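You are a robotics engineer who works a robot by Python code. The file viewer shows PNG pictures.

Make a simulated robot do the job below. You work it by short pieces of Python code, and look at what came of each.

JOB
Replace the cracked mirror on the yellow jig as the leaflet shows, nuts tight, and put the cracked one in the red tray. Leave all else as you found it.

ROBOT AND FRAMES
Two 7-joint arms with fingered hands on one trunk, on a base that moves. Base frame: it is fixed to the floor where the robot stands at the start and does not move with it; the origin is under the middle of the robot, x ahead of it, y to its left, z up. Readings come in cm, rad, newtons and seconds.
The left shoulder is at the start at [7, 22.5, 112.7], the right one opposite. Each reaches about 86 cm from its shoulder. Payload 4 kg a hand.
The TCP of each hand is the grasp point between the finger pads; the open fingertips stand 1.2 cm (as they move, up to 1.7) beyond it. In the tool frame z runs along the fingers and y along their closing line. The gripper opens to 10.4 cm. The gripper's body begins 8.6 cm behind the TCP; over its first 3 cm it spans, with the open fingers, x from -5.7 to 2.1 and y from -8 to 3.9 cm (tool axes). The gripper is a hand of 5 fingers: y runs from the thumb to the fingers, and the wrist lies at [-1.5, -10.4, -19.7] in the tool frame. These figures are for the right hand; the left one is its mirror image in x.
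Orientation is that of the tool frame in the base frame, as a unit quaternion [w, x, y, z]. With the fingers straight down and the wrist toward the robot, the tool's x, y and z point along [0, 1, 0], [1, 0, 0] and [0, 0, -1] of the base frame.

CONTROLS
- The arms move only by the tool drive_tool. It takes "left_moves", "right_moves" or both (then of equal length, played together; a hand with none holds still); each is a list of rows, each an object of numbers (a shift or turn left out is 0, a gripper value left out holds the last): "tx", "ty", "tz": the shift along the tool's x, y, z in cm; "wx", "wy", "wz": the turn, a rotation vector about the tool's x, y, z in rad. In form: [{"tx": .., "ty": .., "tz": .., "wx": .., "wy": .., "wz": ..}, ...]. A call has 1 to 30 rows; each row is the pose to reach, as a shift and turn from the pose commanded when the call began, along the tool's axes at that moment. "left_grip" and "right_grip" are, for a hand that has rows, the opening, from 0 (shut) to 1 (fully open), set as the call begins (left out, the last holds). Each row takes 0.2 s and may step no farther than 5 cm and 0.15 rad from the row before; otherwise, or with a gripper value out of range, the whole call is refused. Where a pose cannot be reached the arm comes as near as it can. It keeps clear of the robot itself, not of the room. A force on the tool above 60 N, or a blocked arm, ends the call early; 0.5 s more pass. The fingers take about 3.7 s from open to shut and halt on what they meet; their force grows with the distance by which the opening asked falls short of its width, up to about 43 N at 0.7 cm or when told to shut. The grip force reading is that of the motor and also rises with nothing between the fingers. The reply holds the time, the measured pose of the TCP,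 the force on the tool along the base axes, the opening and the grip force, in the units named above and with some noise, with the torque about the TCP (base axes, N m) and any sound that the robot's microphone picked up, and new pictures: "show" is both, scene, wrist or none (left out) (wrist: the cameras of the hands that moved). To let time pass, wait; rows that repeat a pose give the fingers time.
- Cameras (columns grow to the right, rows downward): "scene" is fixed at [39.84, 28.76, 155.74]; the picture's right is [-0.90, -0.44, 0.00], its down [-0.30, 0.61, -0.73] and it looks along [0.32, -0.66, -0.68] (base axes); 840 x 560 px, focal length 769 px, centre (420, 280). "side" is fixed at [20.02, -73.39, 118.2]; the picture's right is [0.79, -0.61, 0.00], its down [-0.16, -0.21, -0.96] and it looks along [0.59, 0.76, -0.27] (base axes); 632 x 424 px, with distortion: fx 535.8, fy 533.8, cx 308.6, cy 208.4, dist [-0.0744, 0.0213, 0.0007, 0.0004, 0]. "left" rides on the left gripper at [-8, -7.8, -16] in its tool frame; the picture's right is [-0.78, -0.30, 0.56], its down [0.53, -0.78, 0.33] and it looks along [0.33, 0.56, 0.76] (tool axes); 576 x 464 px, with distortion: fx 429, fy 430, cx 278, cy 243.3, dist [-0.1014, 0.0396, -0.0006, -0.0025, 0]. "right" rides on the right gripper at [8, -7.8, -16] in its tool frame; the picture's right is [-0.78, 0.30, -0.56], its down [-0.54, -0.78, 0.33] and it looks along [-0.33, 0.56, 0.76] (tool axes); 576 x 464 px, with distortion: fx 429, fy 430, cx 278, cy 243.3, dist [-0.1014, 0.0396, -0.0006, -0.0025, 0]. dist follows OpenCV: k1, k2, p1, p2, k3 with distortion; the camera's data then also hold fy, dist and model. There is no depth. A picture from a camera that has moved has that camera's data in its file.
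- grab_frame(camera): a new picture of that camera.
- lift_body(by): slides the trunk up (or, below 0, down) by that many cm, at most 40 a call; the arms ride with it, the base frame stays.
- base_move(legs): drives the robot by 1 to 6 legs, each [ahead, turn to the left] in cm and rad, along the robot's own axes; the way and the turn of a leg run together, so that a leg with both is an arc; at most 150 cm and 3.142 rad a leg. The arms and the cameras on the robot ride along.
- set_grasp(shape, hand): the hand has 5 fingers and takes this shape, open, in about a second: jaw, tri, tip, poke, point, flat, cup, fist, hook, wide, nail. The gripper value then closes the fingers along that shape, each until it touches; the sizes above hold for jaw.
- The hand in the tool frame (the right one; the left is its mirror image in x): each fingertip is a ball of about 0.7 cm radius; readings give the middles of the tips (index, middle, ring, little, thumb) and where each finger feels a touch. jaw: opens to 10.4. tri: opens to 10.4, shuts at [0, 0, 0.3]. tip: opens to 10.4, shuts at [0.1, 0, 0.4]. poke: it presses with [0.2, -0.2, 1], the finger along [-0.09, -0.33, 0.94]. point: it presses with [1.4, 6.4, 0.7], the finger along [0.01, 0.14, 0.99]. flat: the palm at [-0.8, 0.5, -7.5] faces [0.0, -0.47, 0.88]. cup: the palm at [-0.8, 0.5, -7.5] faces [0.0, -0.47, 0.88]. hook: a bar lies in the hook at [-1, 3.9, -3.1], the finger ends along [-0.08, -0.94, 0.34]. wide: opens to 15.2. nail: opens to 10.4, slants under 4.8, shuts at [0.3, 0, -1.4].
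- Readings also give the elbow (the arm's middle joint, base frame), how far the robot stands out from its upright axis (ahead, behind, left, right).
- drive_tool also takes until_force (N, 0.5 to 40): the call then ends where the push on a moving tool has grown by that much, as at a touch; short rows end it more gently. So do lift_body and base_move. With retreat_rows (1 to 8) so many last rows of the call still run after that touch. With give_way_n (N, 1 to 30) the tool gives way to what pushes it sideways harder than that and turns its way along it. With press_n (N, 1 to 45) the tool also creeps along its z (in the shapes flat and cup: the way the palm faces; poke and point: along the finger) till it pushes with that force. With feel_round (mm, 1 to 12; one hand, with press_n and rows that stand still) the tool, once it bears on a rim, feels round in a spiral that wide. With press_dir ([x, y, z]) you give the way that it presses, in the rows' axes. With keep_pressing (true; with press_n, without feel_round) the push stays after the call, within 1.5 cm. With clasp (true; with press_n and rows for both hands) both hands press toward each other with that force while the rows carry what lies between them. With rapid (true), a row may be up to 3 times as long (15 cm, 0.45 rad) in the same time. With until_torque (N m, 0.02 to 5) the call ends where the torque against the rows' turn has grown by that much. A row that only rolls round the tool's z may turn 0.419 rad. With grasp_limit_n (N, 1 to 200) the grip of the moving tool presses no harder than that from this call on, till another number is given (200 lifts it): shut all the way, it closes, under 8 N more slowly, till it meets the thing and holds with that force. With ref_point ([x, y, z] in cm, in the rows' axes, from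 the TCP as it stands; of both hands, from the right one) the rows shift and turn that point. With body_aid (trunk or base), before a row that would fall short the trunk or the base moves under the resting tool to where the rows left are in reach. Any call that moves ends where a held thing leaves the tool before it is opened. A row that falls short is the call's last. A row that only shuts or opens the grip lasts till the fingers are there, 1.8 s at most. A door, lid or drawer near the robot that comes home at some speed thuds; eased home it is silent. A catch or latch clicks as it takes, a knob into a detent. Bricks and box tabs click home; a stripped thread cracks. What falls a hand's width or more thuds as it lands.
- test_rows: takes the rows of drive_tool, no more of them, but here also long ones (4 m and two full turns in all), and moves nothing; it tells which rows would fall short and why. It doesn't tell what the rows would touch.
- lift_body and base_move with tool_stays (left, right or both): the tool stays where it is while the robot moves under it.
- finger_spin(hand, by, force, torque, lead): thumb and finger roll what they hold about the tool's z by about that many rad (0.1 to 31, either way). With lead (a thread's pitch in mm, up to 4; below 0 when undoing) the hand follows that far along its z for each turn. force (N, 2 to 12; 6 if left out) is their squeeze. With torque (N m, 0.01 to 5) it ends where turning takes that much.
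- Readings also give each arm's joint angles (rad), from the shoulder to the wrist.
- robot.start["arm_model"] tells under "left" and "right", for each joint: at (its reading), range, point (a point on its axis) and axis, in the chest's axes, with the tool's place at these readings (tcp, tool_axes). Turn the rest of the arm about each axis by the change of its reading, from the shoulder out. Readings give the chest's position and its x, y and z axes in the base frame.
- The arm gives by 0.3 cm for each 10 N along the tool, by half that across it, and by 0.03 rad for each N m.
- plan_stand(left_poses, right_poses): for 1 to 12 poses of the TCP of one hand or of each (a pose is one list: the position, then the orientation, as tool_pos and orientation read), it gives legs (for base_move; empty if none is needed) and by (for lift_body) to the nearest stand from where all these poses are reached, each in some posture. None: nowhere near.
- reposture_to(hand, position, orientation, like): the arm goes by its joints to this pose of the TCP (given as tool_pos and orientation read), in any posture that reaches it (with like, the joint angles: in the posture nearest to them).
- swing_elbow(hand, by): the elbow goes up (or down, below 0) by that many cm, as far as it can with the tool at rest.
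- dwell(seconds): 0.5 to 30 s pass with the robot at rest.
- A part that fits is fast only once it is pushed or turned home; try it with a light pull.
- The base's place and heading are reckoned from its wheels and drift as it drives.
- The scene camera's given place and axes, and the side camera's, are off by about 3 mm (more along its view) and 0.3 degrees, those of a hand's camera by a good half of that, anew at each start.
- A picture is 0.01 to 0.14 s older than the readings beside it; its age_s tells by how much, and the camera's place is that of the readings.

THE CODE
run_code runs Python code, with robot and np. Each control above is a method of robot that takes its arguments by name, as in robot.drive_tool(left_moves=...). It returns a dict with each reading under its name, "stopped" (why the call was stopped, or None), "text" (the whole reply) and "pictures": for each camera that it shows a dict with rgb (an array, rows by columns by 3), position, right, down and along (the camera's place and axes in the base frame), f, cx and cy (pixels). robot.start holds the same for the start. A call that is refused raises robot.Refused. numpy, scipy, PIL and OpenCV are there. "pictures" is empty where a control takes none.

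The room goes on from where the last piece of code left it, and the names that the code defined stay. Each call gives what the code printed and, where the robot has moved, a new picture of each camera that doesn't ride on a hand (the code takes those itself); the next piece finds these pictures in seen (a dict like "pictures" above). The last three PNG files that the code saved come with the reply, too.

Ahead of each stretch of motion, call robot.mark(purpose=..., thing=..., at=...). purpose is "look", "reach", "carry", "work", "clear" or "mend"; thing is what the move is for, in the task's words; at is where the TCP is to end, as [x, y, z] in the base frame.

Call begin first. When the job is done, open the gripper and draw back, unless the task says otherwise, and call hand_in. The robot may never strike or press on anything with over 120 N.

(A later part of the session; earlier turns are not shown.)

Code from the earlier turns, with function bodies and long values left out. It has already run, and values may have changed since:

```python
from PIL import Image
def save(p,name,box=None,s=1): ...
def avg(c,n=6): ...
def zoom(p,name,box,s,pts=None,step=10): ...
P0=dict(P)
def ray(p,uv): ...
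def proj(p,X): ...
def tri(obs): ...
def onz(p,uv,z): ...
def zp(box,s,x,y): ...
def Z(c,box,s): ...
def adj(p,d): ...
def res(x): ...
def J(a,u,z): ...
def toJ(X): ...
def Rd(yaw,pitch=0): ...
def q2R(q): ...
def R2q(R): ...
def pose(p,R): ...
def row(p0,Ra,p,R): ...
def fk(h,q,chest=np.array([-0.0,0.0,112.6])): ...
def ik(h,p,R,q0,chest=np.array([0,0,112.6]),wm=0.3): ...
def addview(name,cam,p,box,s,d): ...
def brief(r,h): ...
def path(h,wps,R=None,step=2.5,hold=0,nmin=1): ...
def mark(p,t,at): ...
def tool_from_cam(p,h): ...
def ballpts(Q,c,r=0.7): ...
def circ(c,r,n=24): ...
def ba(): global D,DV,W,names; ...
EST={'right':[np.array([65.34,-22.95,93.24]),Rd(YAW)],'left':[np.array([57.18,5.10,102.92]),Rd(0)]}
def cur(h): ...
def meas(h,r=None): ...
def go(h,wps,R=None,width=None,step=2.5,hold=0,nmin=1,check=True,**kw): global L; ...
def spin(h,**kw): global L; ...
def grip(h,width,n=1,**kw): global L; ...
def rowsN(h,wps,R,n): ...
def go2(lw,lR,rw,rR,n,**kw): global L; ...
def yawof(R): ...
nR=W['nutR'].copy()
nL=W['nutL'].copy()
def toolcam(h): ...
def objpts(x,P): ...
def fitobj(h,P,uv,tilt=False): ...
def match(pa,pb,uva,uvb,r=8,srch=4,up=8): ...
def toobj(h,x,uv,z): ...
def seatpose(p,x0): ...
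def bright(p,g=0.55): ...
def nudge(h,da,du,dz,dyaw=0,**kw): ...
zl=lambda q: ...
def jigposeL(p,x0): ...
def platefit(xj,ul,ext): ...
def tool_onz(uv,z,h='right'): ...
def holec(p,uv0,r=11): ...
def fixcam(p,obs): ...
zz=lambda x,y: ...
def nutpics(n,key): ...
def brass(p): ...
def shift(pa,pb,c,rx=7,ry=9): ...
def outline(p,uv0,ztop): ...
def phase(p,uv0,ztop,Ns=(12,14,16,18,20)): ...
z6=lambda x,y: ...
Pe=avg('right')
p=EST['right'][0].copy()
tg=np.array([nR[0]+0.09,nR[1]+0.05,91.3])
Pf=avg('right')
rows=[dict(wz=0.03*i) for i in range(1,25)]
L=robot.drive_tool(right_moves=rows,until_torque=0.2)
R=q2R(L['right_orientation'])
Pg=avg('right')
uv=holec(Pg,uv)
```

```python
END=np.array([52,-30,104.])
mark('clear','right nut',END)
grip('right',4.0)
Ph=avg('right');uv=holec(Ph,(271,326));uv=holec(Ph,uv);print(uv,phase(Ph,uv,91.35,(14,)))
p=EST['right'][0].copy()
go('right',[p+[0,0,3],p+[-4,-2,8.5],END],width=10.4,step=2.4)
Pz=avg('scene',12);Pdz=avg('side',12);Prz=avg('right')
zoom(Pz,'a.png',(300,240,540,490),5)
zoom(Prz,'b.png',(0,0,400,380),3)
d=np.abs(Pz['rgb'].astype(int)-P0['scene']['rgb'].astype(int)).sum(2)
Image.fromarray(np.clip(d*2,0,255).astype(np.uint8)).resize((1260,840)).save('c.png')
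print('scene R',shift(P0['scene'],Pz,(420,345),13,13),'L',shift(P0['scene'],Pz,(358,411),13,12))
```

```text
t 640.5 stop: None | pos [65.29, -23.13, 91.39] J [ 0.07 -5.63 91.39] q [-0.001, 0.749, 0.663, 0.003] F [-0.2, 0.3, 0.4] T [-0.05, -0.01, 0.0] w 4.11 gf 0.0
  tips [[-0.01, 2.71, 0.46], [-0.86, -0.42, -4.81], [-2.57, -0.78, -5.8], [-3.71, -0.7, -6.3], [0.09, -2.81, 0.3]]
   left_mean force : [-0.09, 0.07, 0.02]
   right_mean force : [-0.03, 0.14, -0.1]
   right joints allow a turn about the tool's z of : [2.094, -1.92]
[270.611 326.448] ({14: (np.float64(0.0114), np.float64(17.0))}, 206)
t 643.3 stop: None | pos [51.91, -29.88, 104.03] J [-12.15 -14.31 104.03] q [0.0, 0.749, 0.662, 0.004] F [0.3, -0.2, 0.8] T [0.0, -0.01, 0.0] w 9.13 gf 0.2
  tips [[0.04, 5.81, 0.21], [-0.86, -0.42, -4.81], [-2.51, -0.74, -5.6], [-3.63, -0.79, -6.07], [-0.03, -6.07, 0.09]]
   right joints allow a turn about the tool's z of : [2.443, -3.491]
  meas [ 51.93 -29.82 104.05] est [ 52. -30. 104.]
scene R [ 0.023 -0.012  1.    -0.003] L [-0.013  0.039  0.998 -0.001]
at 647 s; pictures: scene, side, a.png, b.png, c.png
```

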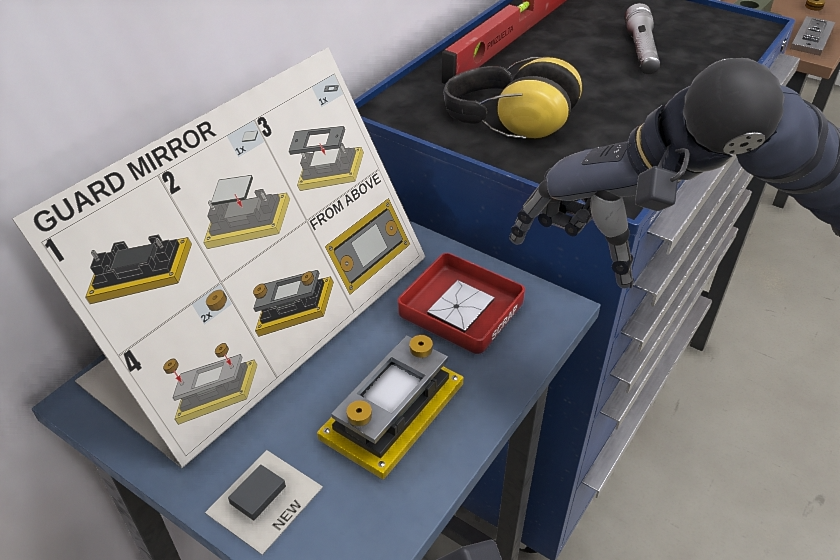

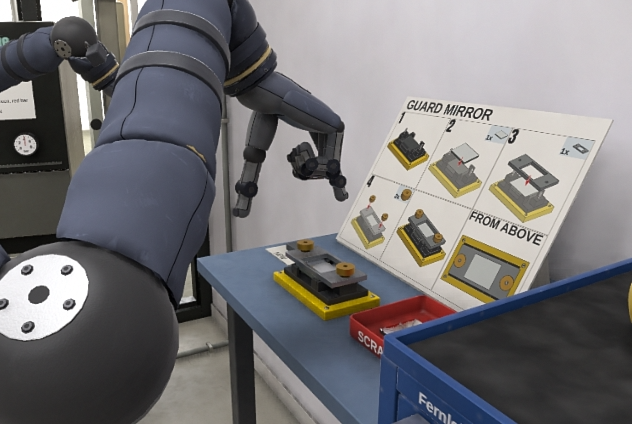

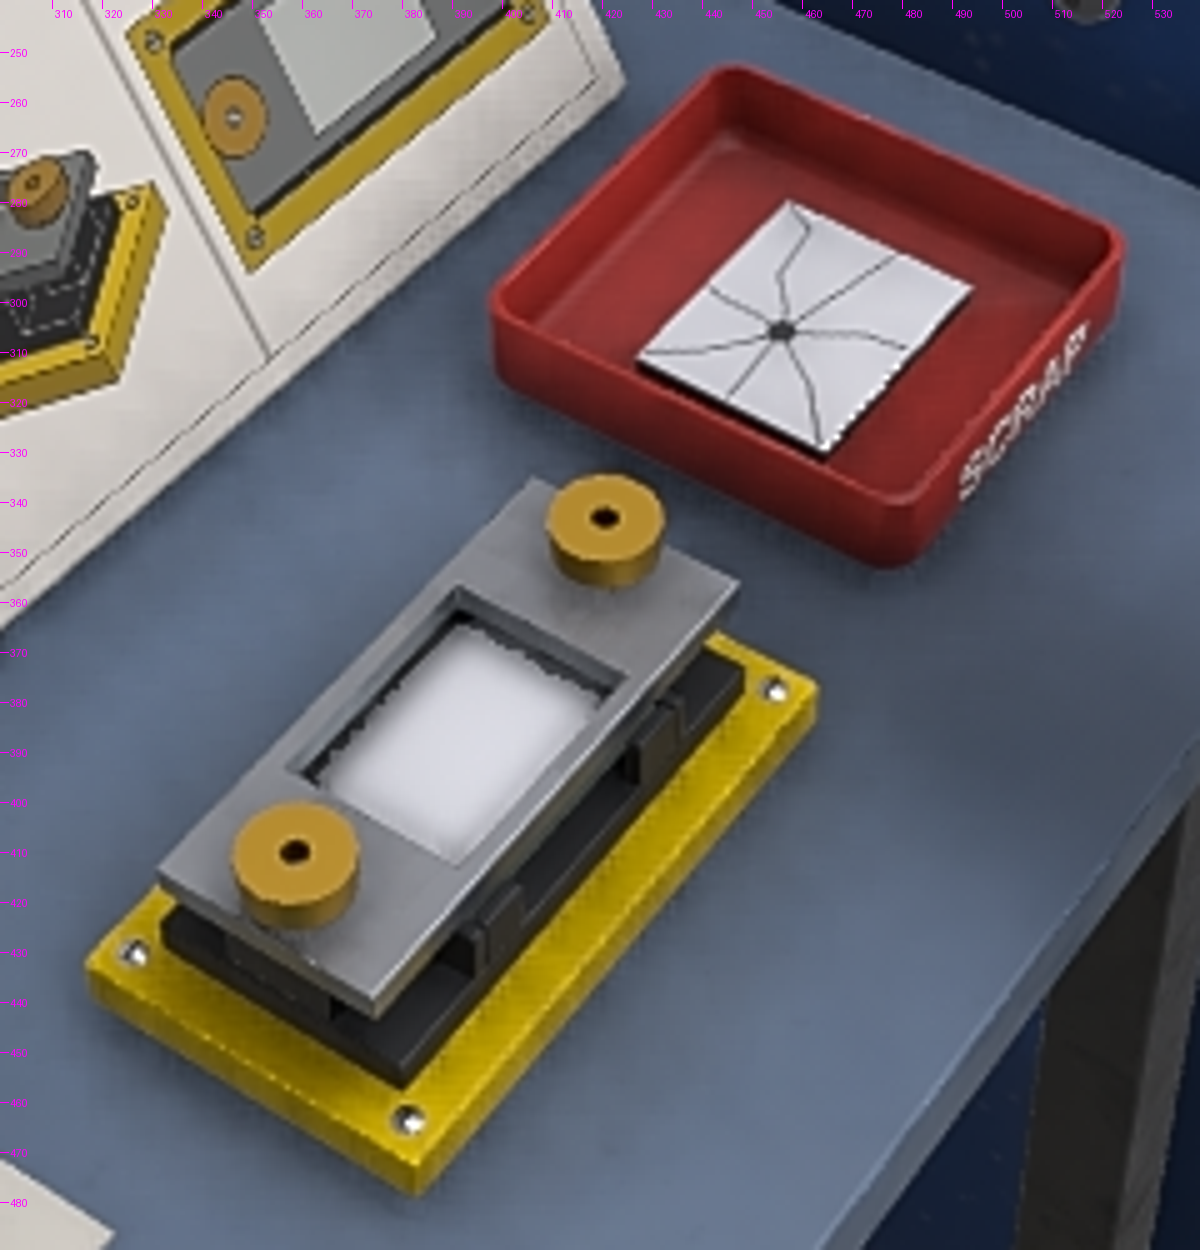

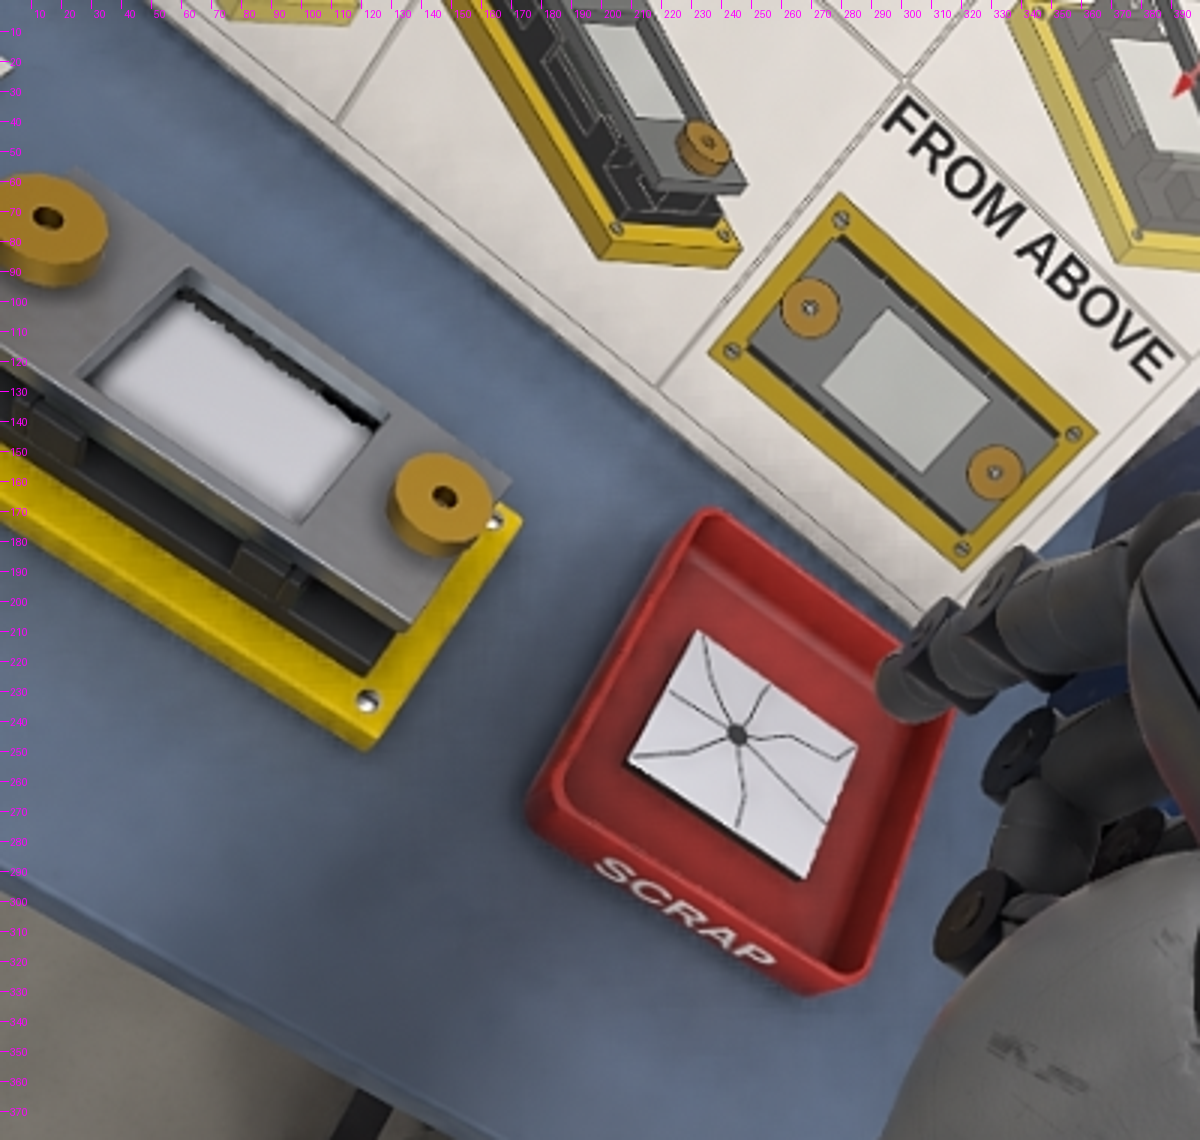

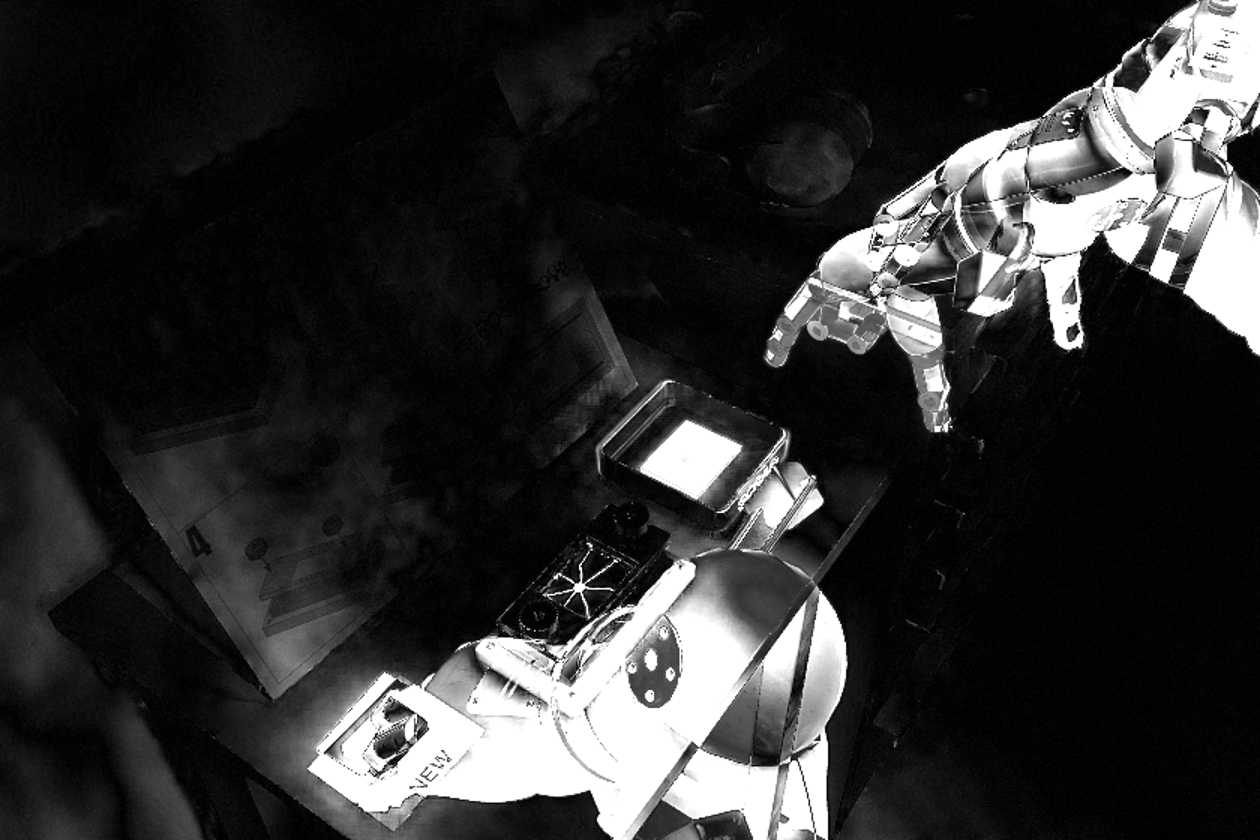

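```python
EST['right'][0]=np.array([51.95,-29.88,104.03])
tg=np.array([nL[0]+0.09,nL[1]+0.05,91.35])
mark('reach','left nut',tg)
go('right',[J(-3,2.5,97.5),tg+[0,0,2.6],tg+[0,0,1.2],tg],Rd(np.radians(20)),width=4.0,step=2.0)
Pf=avg('right');uv=holec(Pf,(271,326));uv=holec(Pf,uv);print(uv,tool_onz(uv,91.3-meas('right')[2]),phase(Pf,uv,91.3,(14,)))
zoom(bright(Pf,.7),'a.png',(190,240,350,400),6)
```

```text
t 651.9 stop: None | pos [66.97, -12.2, 91.34] J [ 0.1   5.43 91.34] q [0.0, 0.578, 0.816, 0.0] F [0.2, -0.8, -0.2] T [0.03, 0.0, -0.01] w 3.81 gf 0.0
  tips [[0.01, 2.7, 0.4], [-0.86, -0.42, -4.81], [-2.47, -0.74, -5.57], [-3.61, -0.78, -6.26], [-0.1, -2.81, 0.29]]
   right joints allow a turn about the tool's z of : [1.92, -1.396]
  meas [ 67.09 -12.13  91.28] est [ 66.95 -12.    91.35]
[267.396 325.956] [-0.191  0.147  0.025] ({14: (np.float64(0.0102), np.float64(7.1))}, 208)
at 652 s; pictures: scene, side, a.png
```

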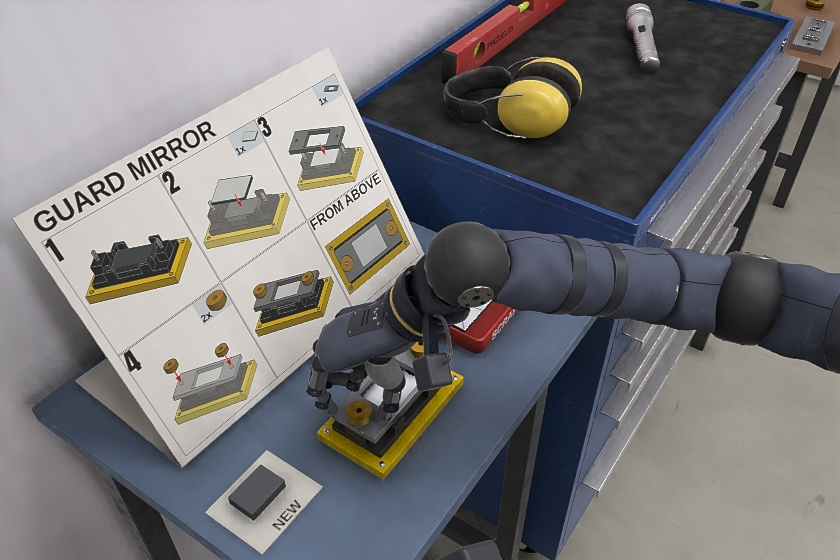

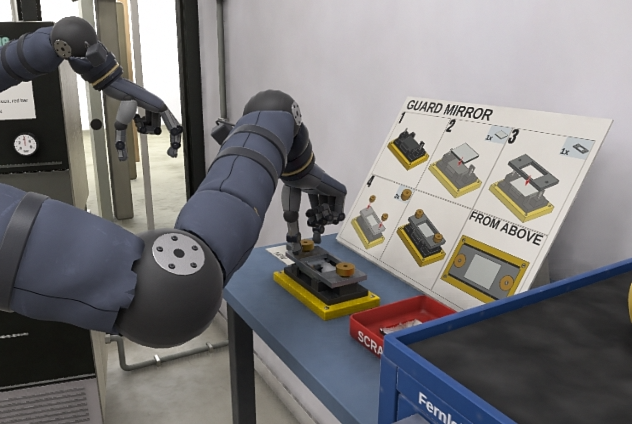

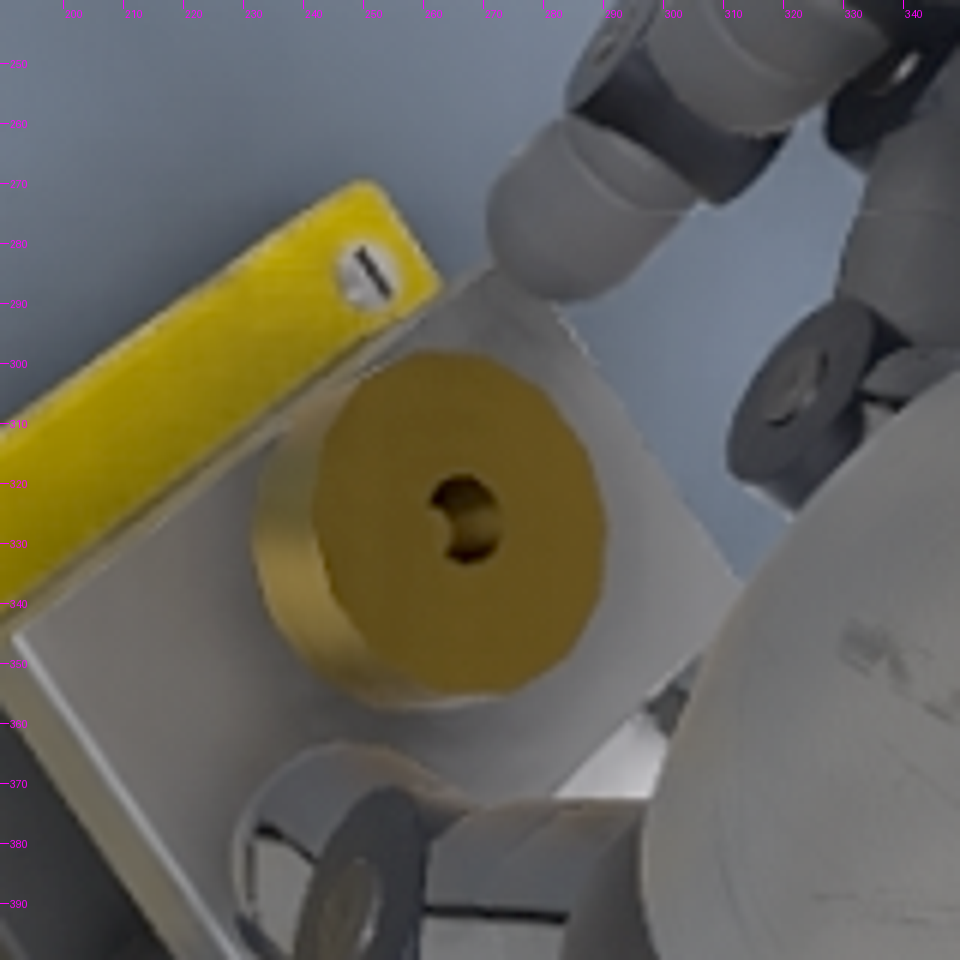

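```python
mark('work','left nut',tg)
nudge('right',-0.03,0.09,0.02,width=1.0,grasp_limit_n=22,hold=4)
assert L['right_touch'][0] is not None and L['right_touch'][4] is not None
T0=L['right_ft_torque'][2]
rows=[dict(wz=0.03*i) for i in range(1,20)]
print(robot.test_rows(right_moves=rows)['text'][:80])
L=robot.drive_tool(right_moves=rows,until_torque=float(np.clip(0.27-T0,0.18,0.27)));brief(L,'right')
R=q2R(L['right_orientation']);EST['right']=[meas('right'),R];print(yawof(R),EST['right'][0])
Pg=avg('right');zoom(bright(Pg,.7),'a.png',(190,240,350,400),6)
uv=holec(Pg,(271,326));uv=holec(Pg,uv);print(uv,phase(Pg,uv,91.3,(14,)))
```

```text
t 653.8 stop: None | pos [66.72, -11.41, 91.17] J [-0.27  6.17 91.17] q [-0.002, 0.573, 0.82, 0.001] F [-6.2, 10.3, -0.3] T [0.02, 0.02, 0.21] w 1.76 gf 22.2
  tips [[0.09, 1.19, 0.29], [-0.78, -0.27, -5.78], [-2.51, -0.56, -6.57], [-3.71, -0.6, -6.97], [-0.09, -1.78, 0.19]]
   left_mean force : [0.16, 0.02, 0.01]
   right_mean force : [-6.58, 6.47, -0.07]
   right_touch : [[-0.09, 0.81, 0.29], None, None, None, [-0.13, -1.22, 0.25]]
   right joints allow a turn about the tool's z of : [2.094, -1.396]
  meas [ 66.71 -11.34  91.16] est [ 66.89 -11.92  91.37]
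every row is in reach
right fingertips at the last pose, as now bent (base frame
t 658.1 stop: None | pos [67.31, -11.4, 91.63] J [ 0.32  6.27 91.63] q [-0.002, 0.782, 0.623, 0.005] F [8.1, 11.2, 2.8] T [0.07, -0.05, -0.02] w 0.99 gf 1.6
  tips [[0.13, 1.14, 0.44], [-0.79, -0.32, -5.59], [-2.58, -0.51, -6.33], [-3.73, -0.73, -6.79], [1.04, -0.02, -0.07]]
   right_touch : [[-0.08, 0.64, 0.42], None, None, None, [0.35, -0.29, 0.35]]
   right joints allow a turn about the tool's z of : [1.396, -1.92]
-12.913991557976825 [ 67.331 -11.407  91.629]
[275.934 328.637] ({14: (np.float64(0.0115), np.float64(19.6))}, 42)
at 658 s; pictures: scene, side, a.png
```

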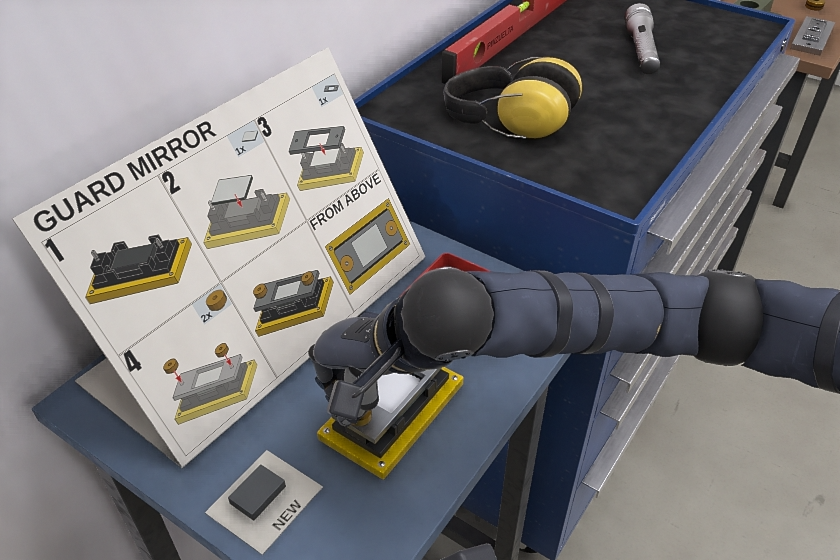

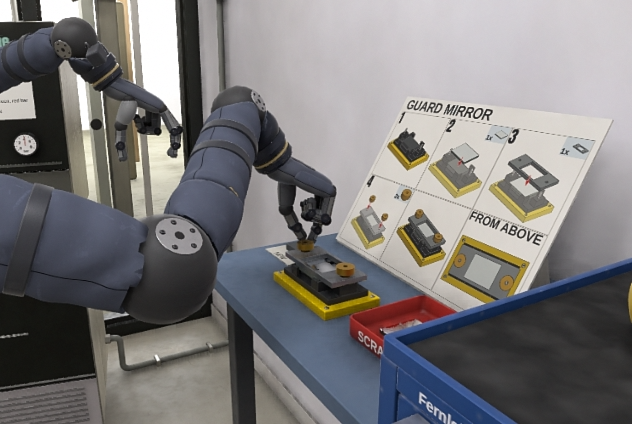

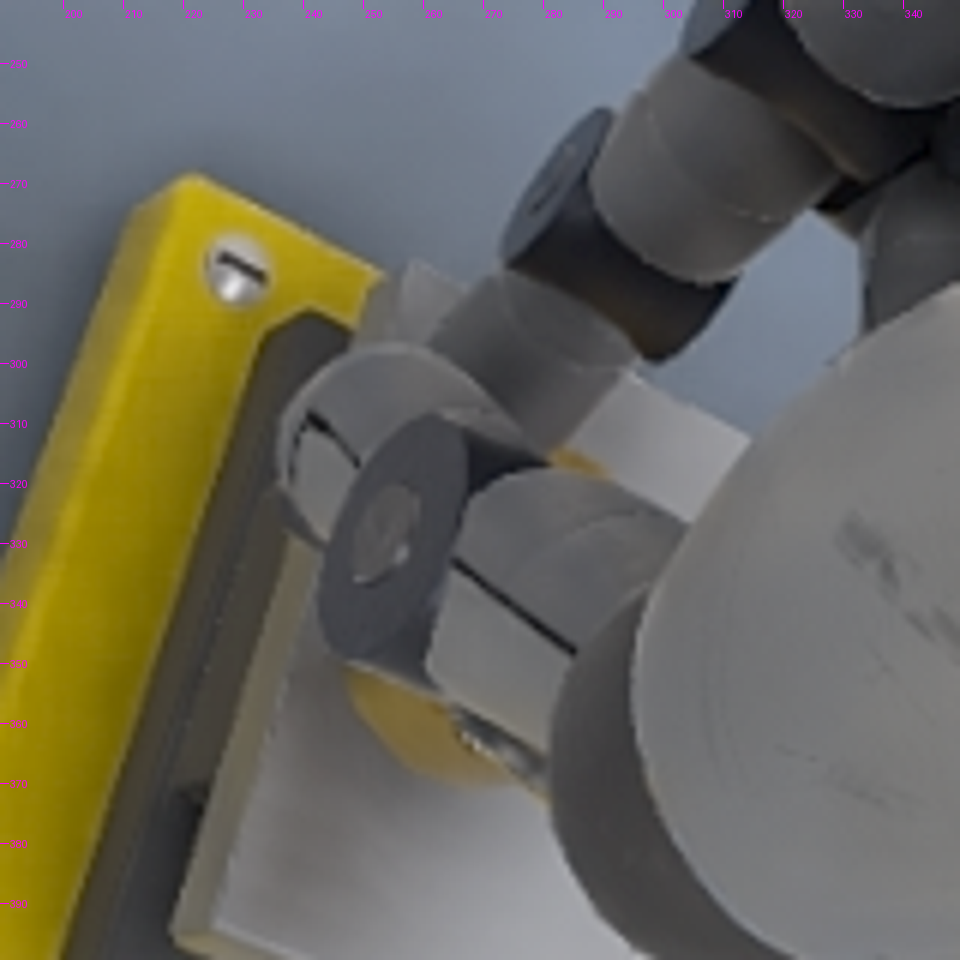

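```python
R=EST['right'][1];EST['right'][0]=np.array([66.89,-11.92,91.37]);p=EST['right'][0].copy()
mark('mend','left nut',p+[0,0,1.6])
go('right',[p+[0.4,0.5,0.5],p+[0.35,0.45,1.3],p+[0,0,1.6]],Rd(np.radians(5)),width=4.0,step=0.6,grasp_limit_n=10)
Pf=avg('right');zoom(bright(Pf,.7),'a.png',(150,220,370,420),5)
uv=holec(Pf,(254,333));uv=holec(Pf,uv);print(uv,tool_onz(uv,91.3-meas('right')[2]),phase(Pf,uv,91.3,(14,)))
```

```text
t 659.5 stop: None | pos [67.09, -12.13, 93.0] J [ 0.21  5.51 93.  ] q [0.001, 0.679, 0.734, -0.005] F [-0.1, 0.0, -0.8] T [-0.01, 0.01, 0.01] w 4.08 gf 0.1
  tips [[-0.07, 2.75, 0.38], [-0.95, -0.39, -4.68], [-2.52, -0.75, -5.62], [-3.71, -0.95, -6.13], [0.03, -2.83, 0.23]]
   right joints allow a turn about the tool's z of : [1.745, -1.571]
  meas [ 67.09 -12.05  92.93] est [ 66.89 -11.92  92.97]
[250.344 334.691] [-0.246  0.023 -1.632] ({14: (np.float64(0.01), np.float64(6.2))}, 209)
at 660 s; pictures: scene, side, a.png
```

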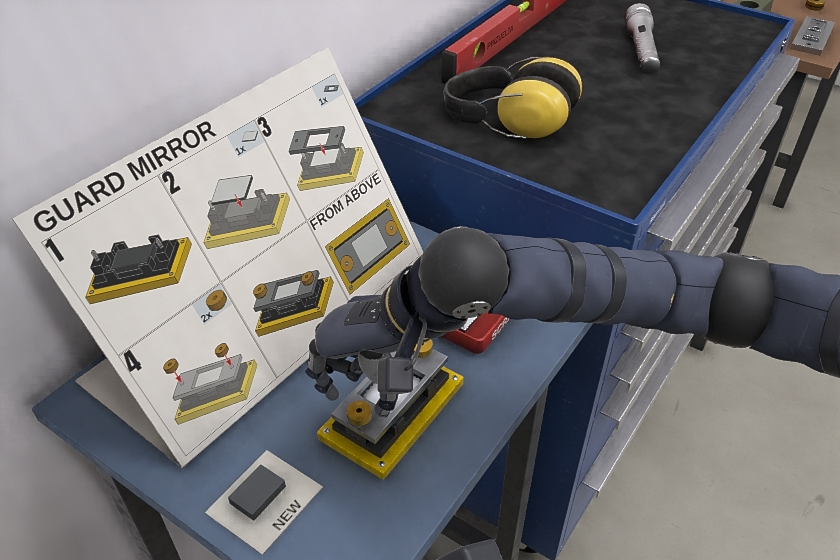

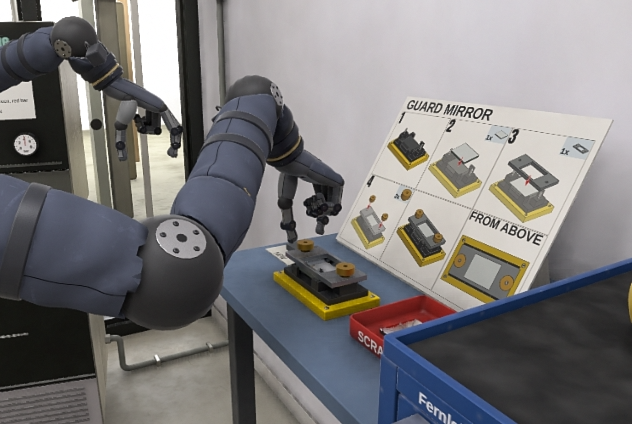

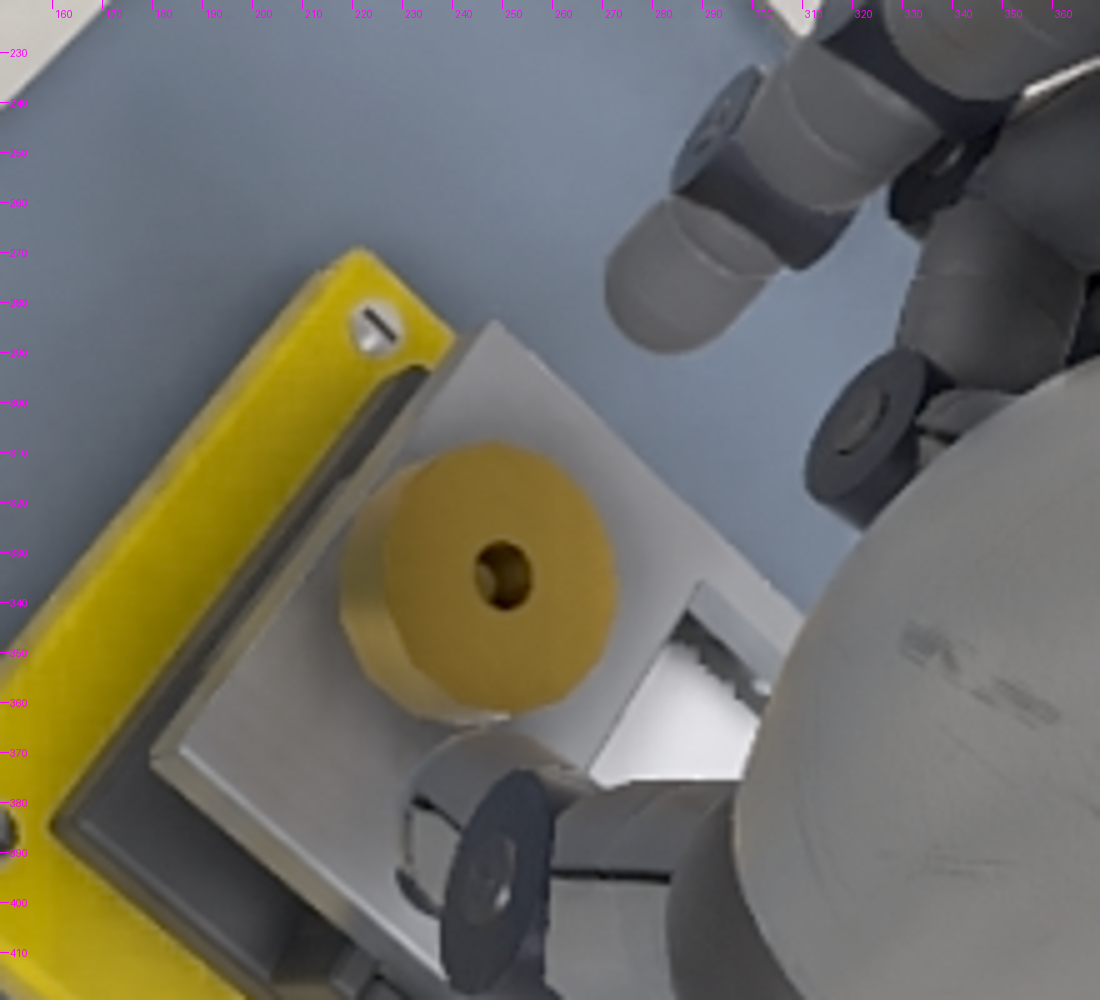

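```python
mark('mend','left nut',[nL[0]+0.1,nL[1],91.18])
EST['right'][0]=np.array([67.09,-12.07,92.95])
nudge('right',-0.12,0.02,-1.76,step=0.8)
grip('right',1.0,grasp_limit_n=15)
assert np.linalg.norm(L['right_force'])<6
rows=[dict(wz=0.035*i) for i in range(1,9)];rows+=[rows[-1]]*2
L=robot.drive_tool(right_moves=rows,until_torque=0.24);brief(L,'right')
R=q2R(L['right_orientation']);EST['right']=[meas('right'),R];print(yawof(R),EST['right'][0])
mark('clear','left nut',EST['right'][0]+[0,0,3])
grip('right',4.0)
Pg=avg('right');zoom(bright(Pg,.7),'a.png',(190,240,350,400),6)
uv=holec(Pg,(271,326));uv=holec(Pg,uv);print(uv,phase(Pg,uv,91.3,(14,)))
```

```text
t 660.6 stop: None | pos [66.99, -12.03, 91.17] J [ 0.09  5.6  91.17] q [0.001, 0.679, 0.734, -0.005] F [0.5, -0.1, -0.8] T [-0.03, 0.03, 0.03] w 4.03 gf 0.0
  tips [[-0.07, 2.75, 0.38], [-0.95, -0.39, -4.68], [-2.52, -0.75, -5.62], [-3.71, -0.95, -6.13], [0.03, -2.83, 0.23]]
   right joints allow a turn about the tool's z of : [1.745, -1.571]
  meas [ 66.97 -11.99  91.14] est [ 66.97 -12.06  91.19]
t 661.9 stop: None | pos [66.98, -12.11, 91.1] J [ 0.1   5.52 91.1 ] q [0.001, 0.678, 0.735, -0.005] F [-0.4, -1.0, 0.1] T [-0.02, -0.04, 0.01] w 1.86 gf 14.8
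  tips [[0.06, 1.52, 0.4], [-0.79, -0.45, -5.28], [-2.49, -0.69, -6.07], [-3.59, -0.84, -6.71], [-0.04, -1.9, 0.27]]
   left_mean force : [0.09, -0.08, -0.07]
   right_mean force : [-0.15, 0.14, 0.21]
   right_touch : [[0.01, 1.11, 0.39], None, None, None, [0.09, -1.28, 0.29]]
   right joints allow a turn about the tool's z of : [1.745, -1.571]
t 664.8 stop: stopped in row 9 (right hand): the torque grew by the amount asked; the commanded pose is now the measured one | pos [67.08, -11.96, 91.04] J [ 0.17  5.68 91.04] q [0.002, 0.764, 0.646, -0.003] F [1.6, 2.9, 0.9] T [0.0, 0.0, 0.11] w 1.75 gf 15.1
  tips [[0.19, 1.52, 0.39], [-0.77, -0.28, -5.88], [-2.49, -0.31, -6.59], [-3.73, -0.49, -7.08], [0.57, -1.76, 0.3]]
   right_touch : [[0.02, 1.1, 0.46], None, None, None, [0.49, -1.18, 0.23]]
   right joints allow a turn about the tool's z of : [1.396, -1.92]
   stopped in row 9 (right hand) : the torque grew by the amount asked; the commanded pose is now the measured one
-9.567805299656008 [ 67.096 -11.952  91.107]
t 666.3 stop: None | pos [67.05, -12.01, 91.11] J [ 0.15  5.63 91.11] q [0.001, 0.767, 0.642, -0.005] F [0.7, 0.2, 0.2] T [0.0, 0.02, -0.01] w 4.18 gf 0.1
  tips [[-0.01, 2.8, 0.43], [-0.88, -0.34, -4.8], [-2.43, -0.59, -5.72], [-3.74, -0.8, -6.29], [-0.04, -2.8, 0.25]]
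   left_mean force : [-0.13, -0.04, -0.17]
   right_mean force : [0.62, 1.19, 0.27]
   right joints allow a turn about the tool's z of : [1.396, -1.92]
[273.572 326.073] ({14: (np.float64(0.0099), np.float64(5.1))}, 190)
at 666 s; pictures: scene, side, a.png
```

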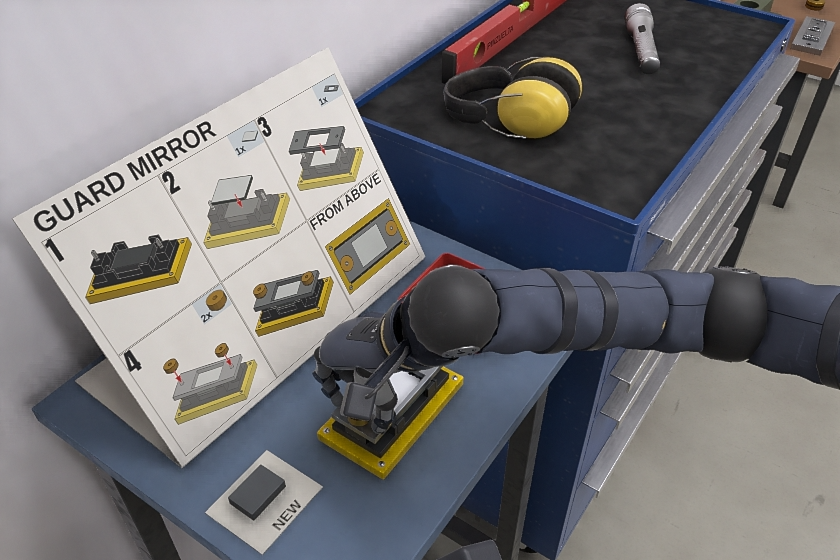

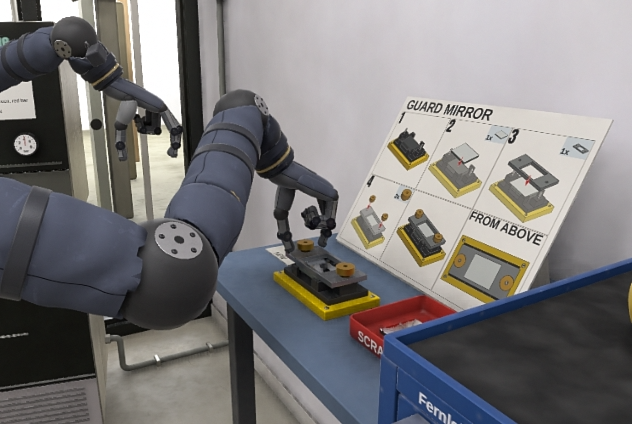

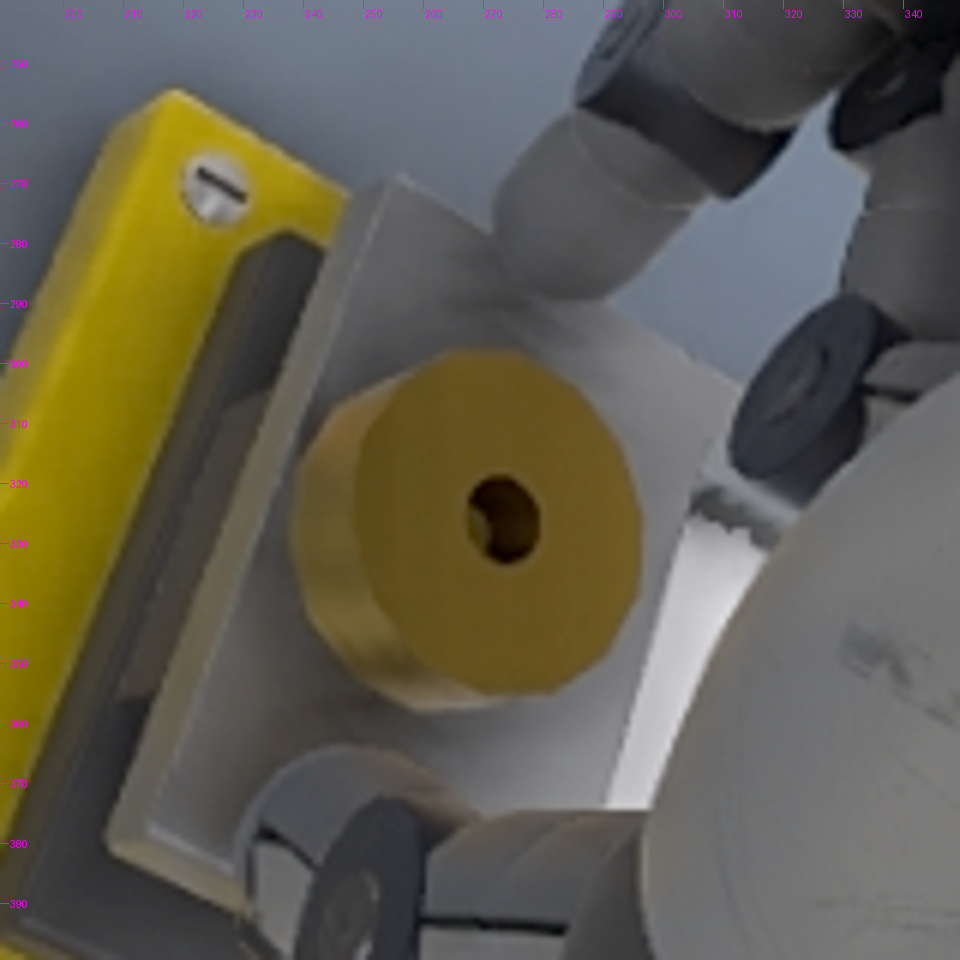

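```python
END=np.array([52,-26,104.])
mark('clear','left nut',END)
p=EST['right'][0].copy()
go('right',[p+[0,0,3],p+[-4.5,-4,8.5],END],width=10.4,step=2.6)
Pz=avg('scene',8);Pdz=avg('side',8);Prz=avg('right')
zoom(Pz,'a.png',(190,240,540,560),3.5)
zoom(Prz,'b.png',(0,0,400,380),3)
zoom(Pdz,'c.png',(255,225,395,330),8)
```

```text
t 669.5 stop: None | pos [51.86, -25.94, 104.06] J [-12.79 -10.42 104.06] q [0.002, 0.767, 0.642, -0.004] F [-0.1, 0.0, 0.1] T [0.02, 0.01, -0.01] w 9.04 gf 0.0
  tips [[0.08, 5.77, 0.19], [-0.88, -0.34, -4.8], [-2.54, -0.67, -5.45], [-3.63, -0.83, -6.22], [-0.05, -6.0, 0.02]]
   right joints allow a turn about the tool's z of : [2.269, -3.665]
  meas [ 51.84 -25.88 104.03] est [ 52. -26. 104.]
at 673 s; pictures: scene, side, a.png, b.png, c.png
```

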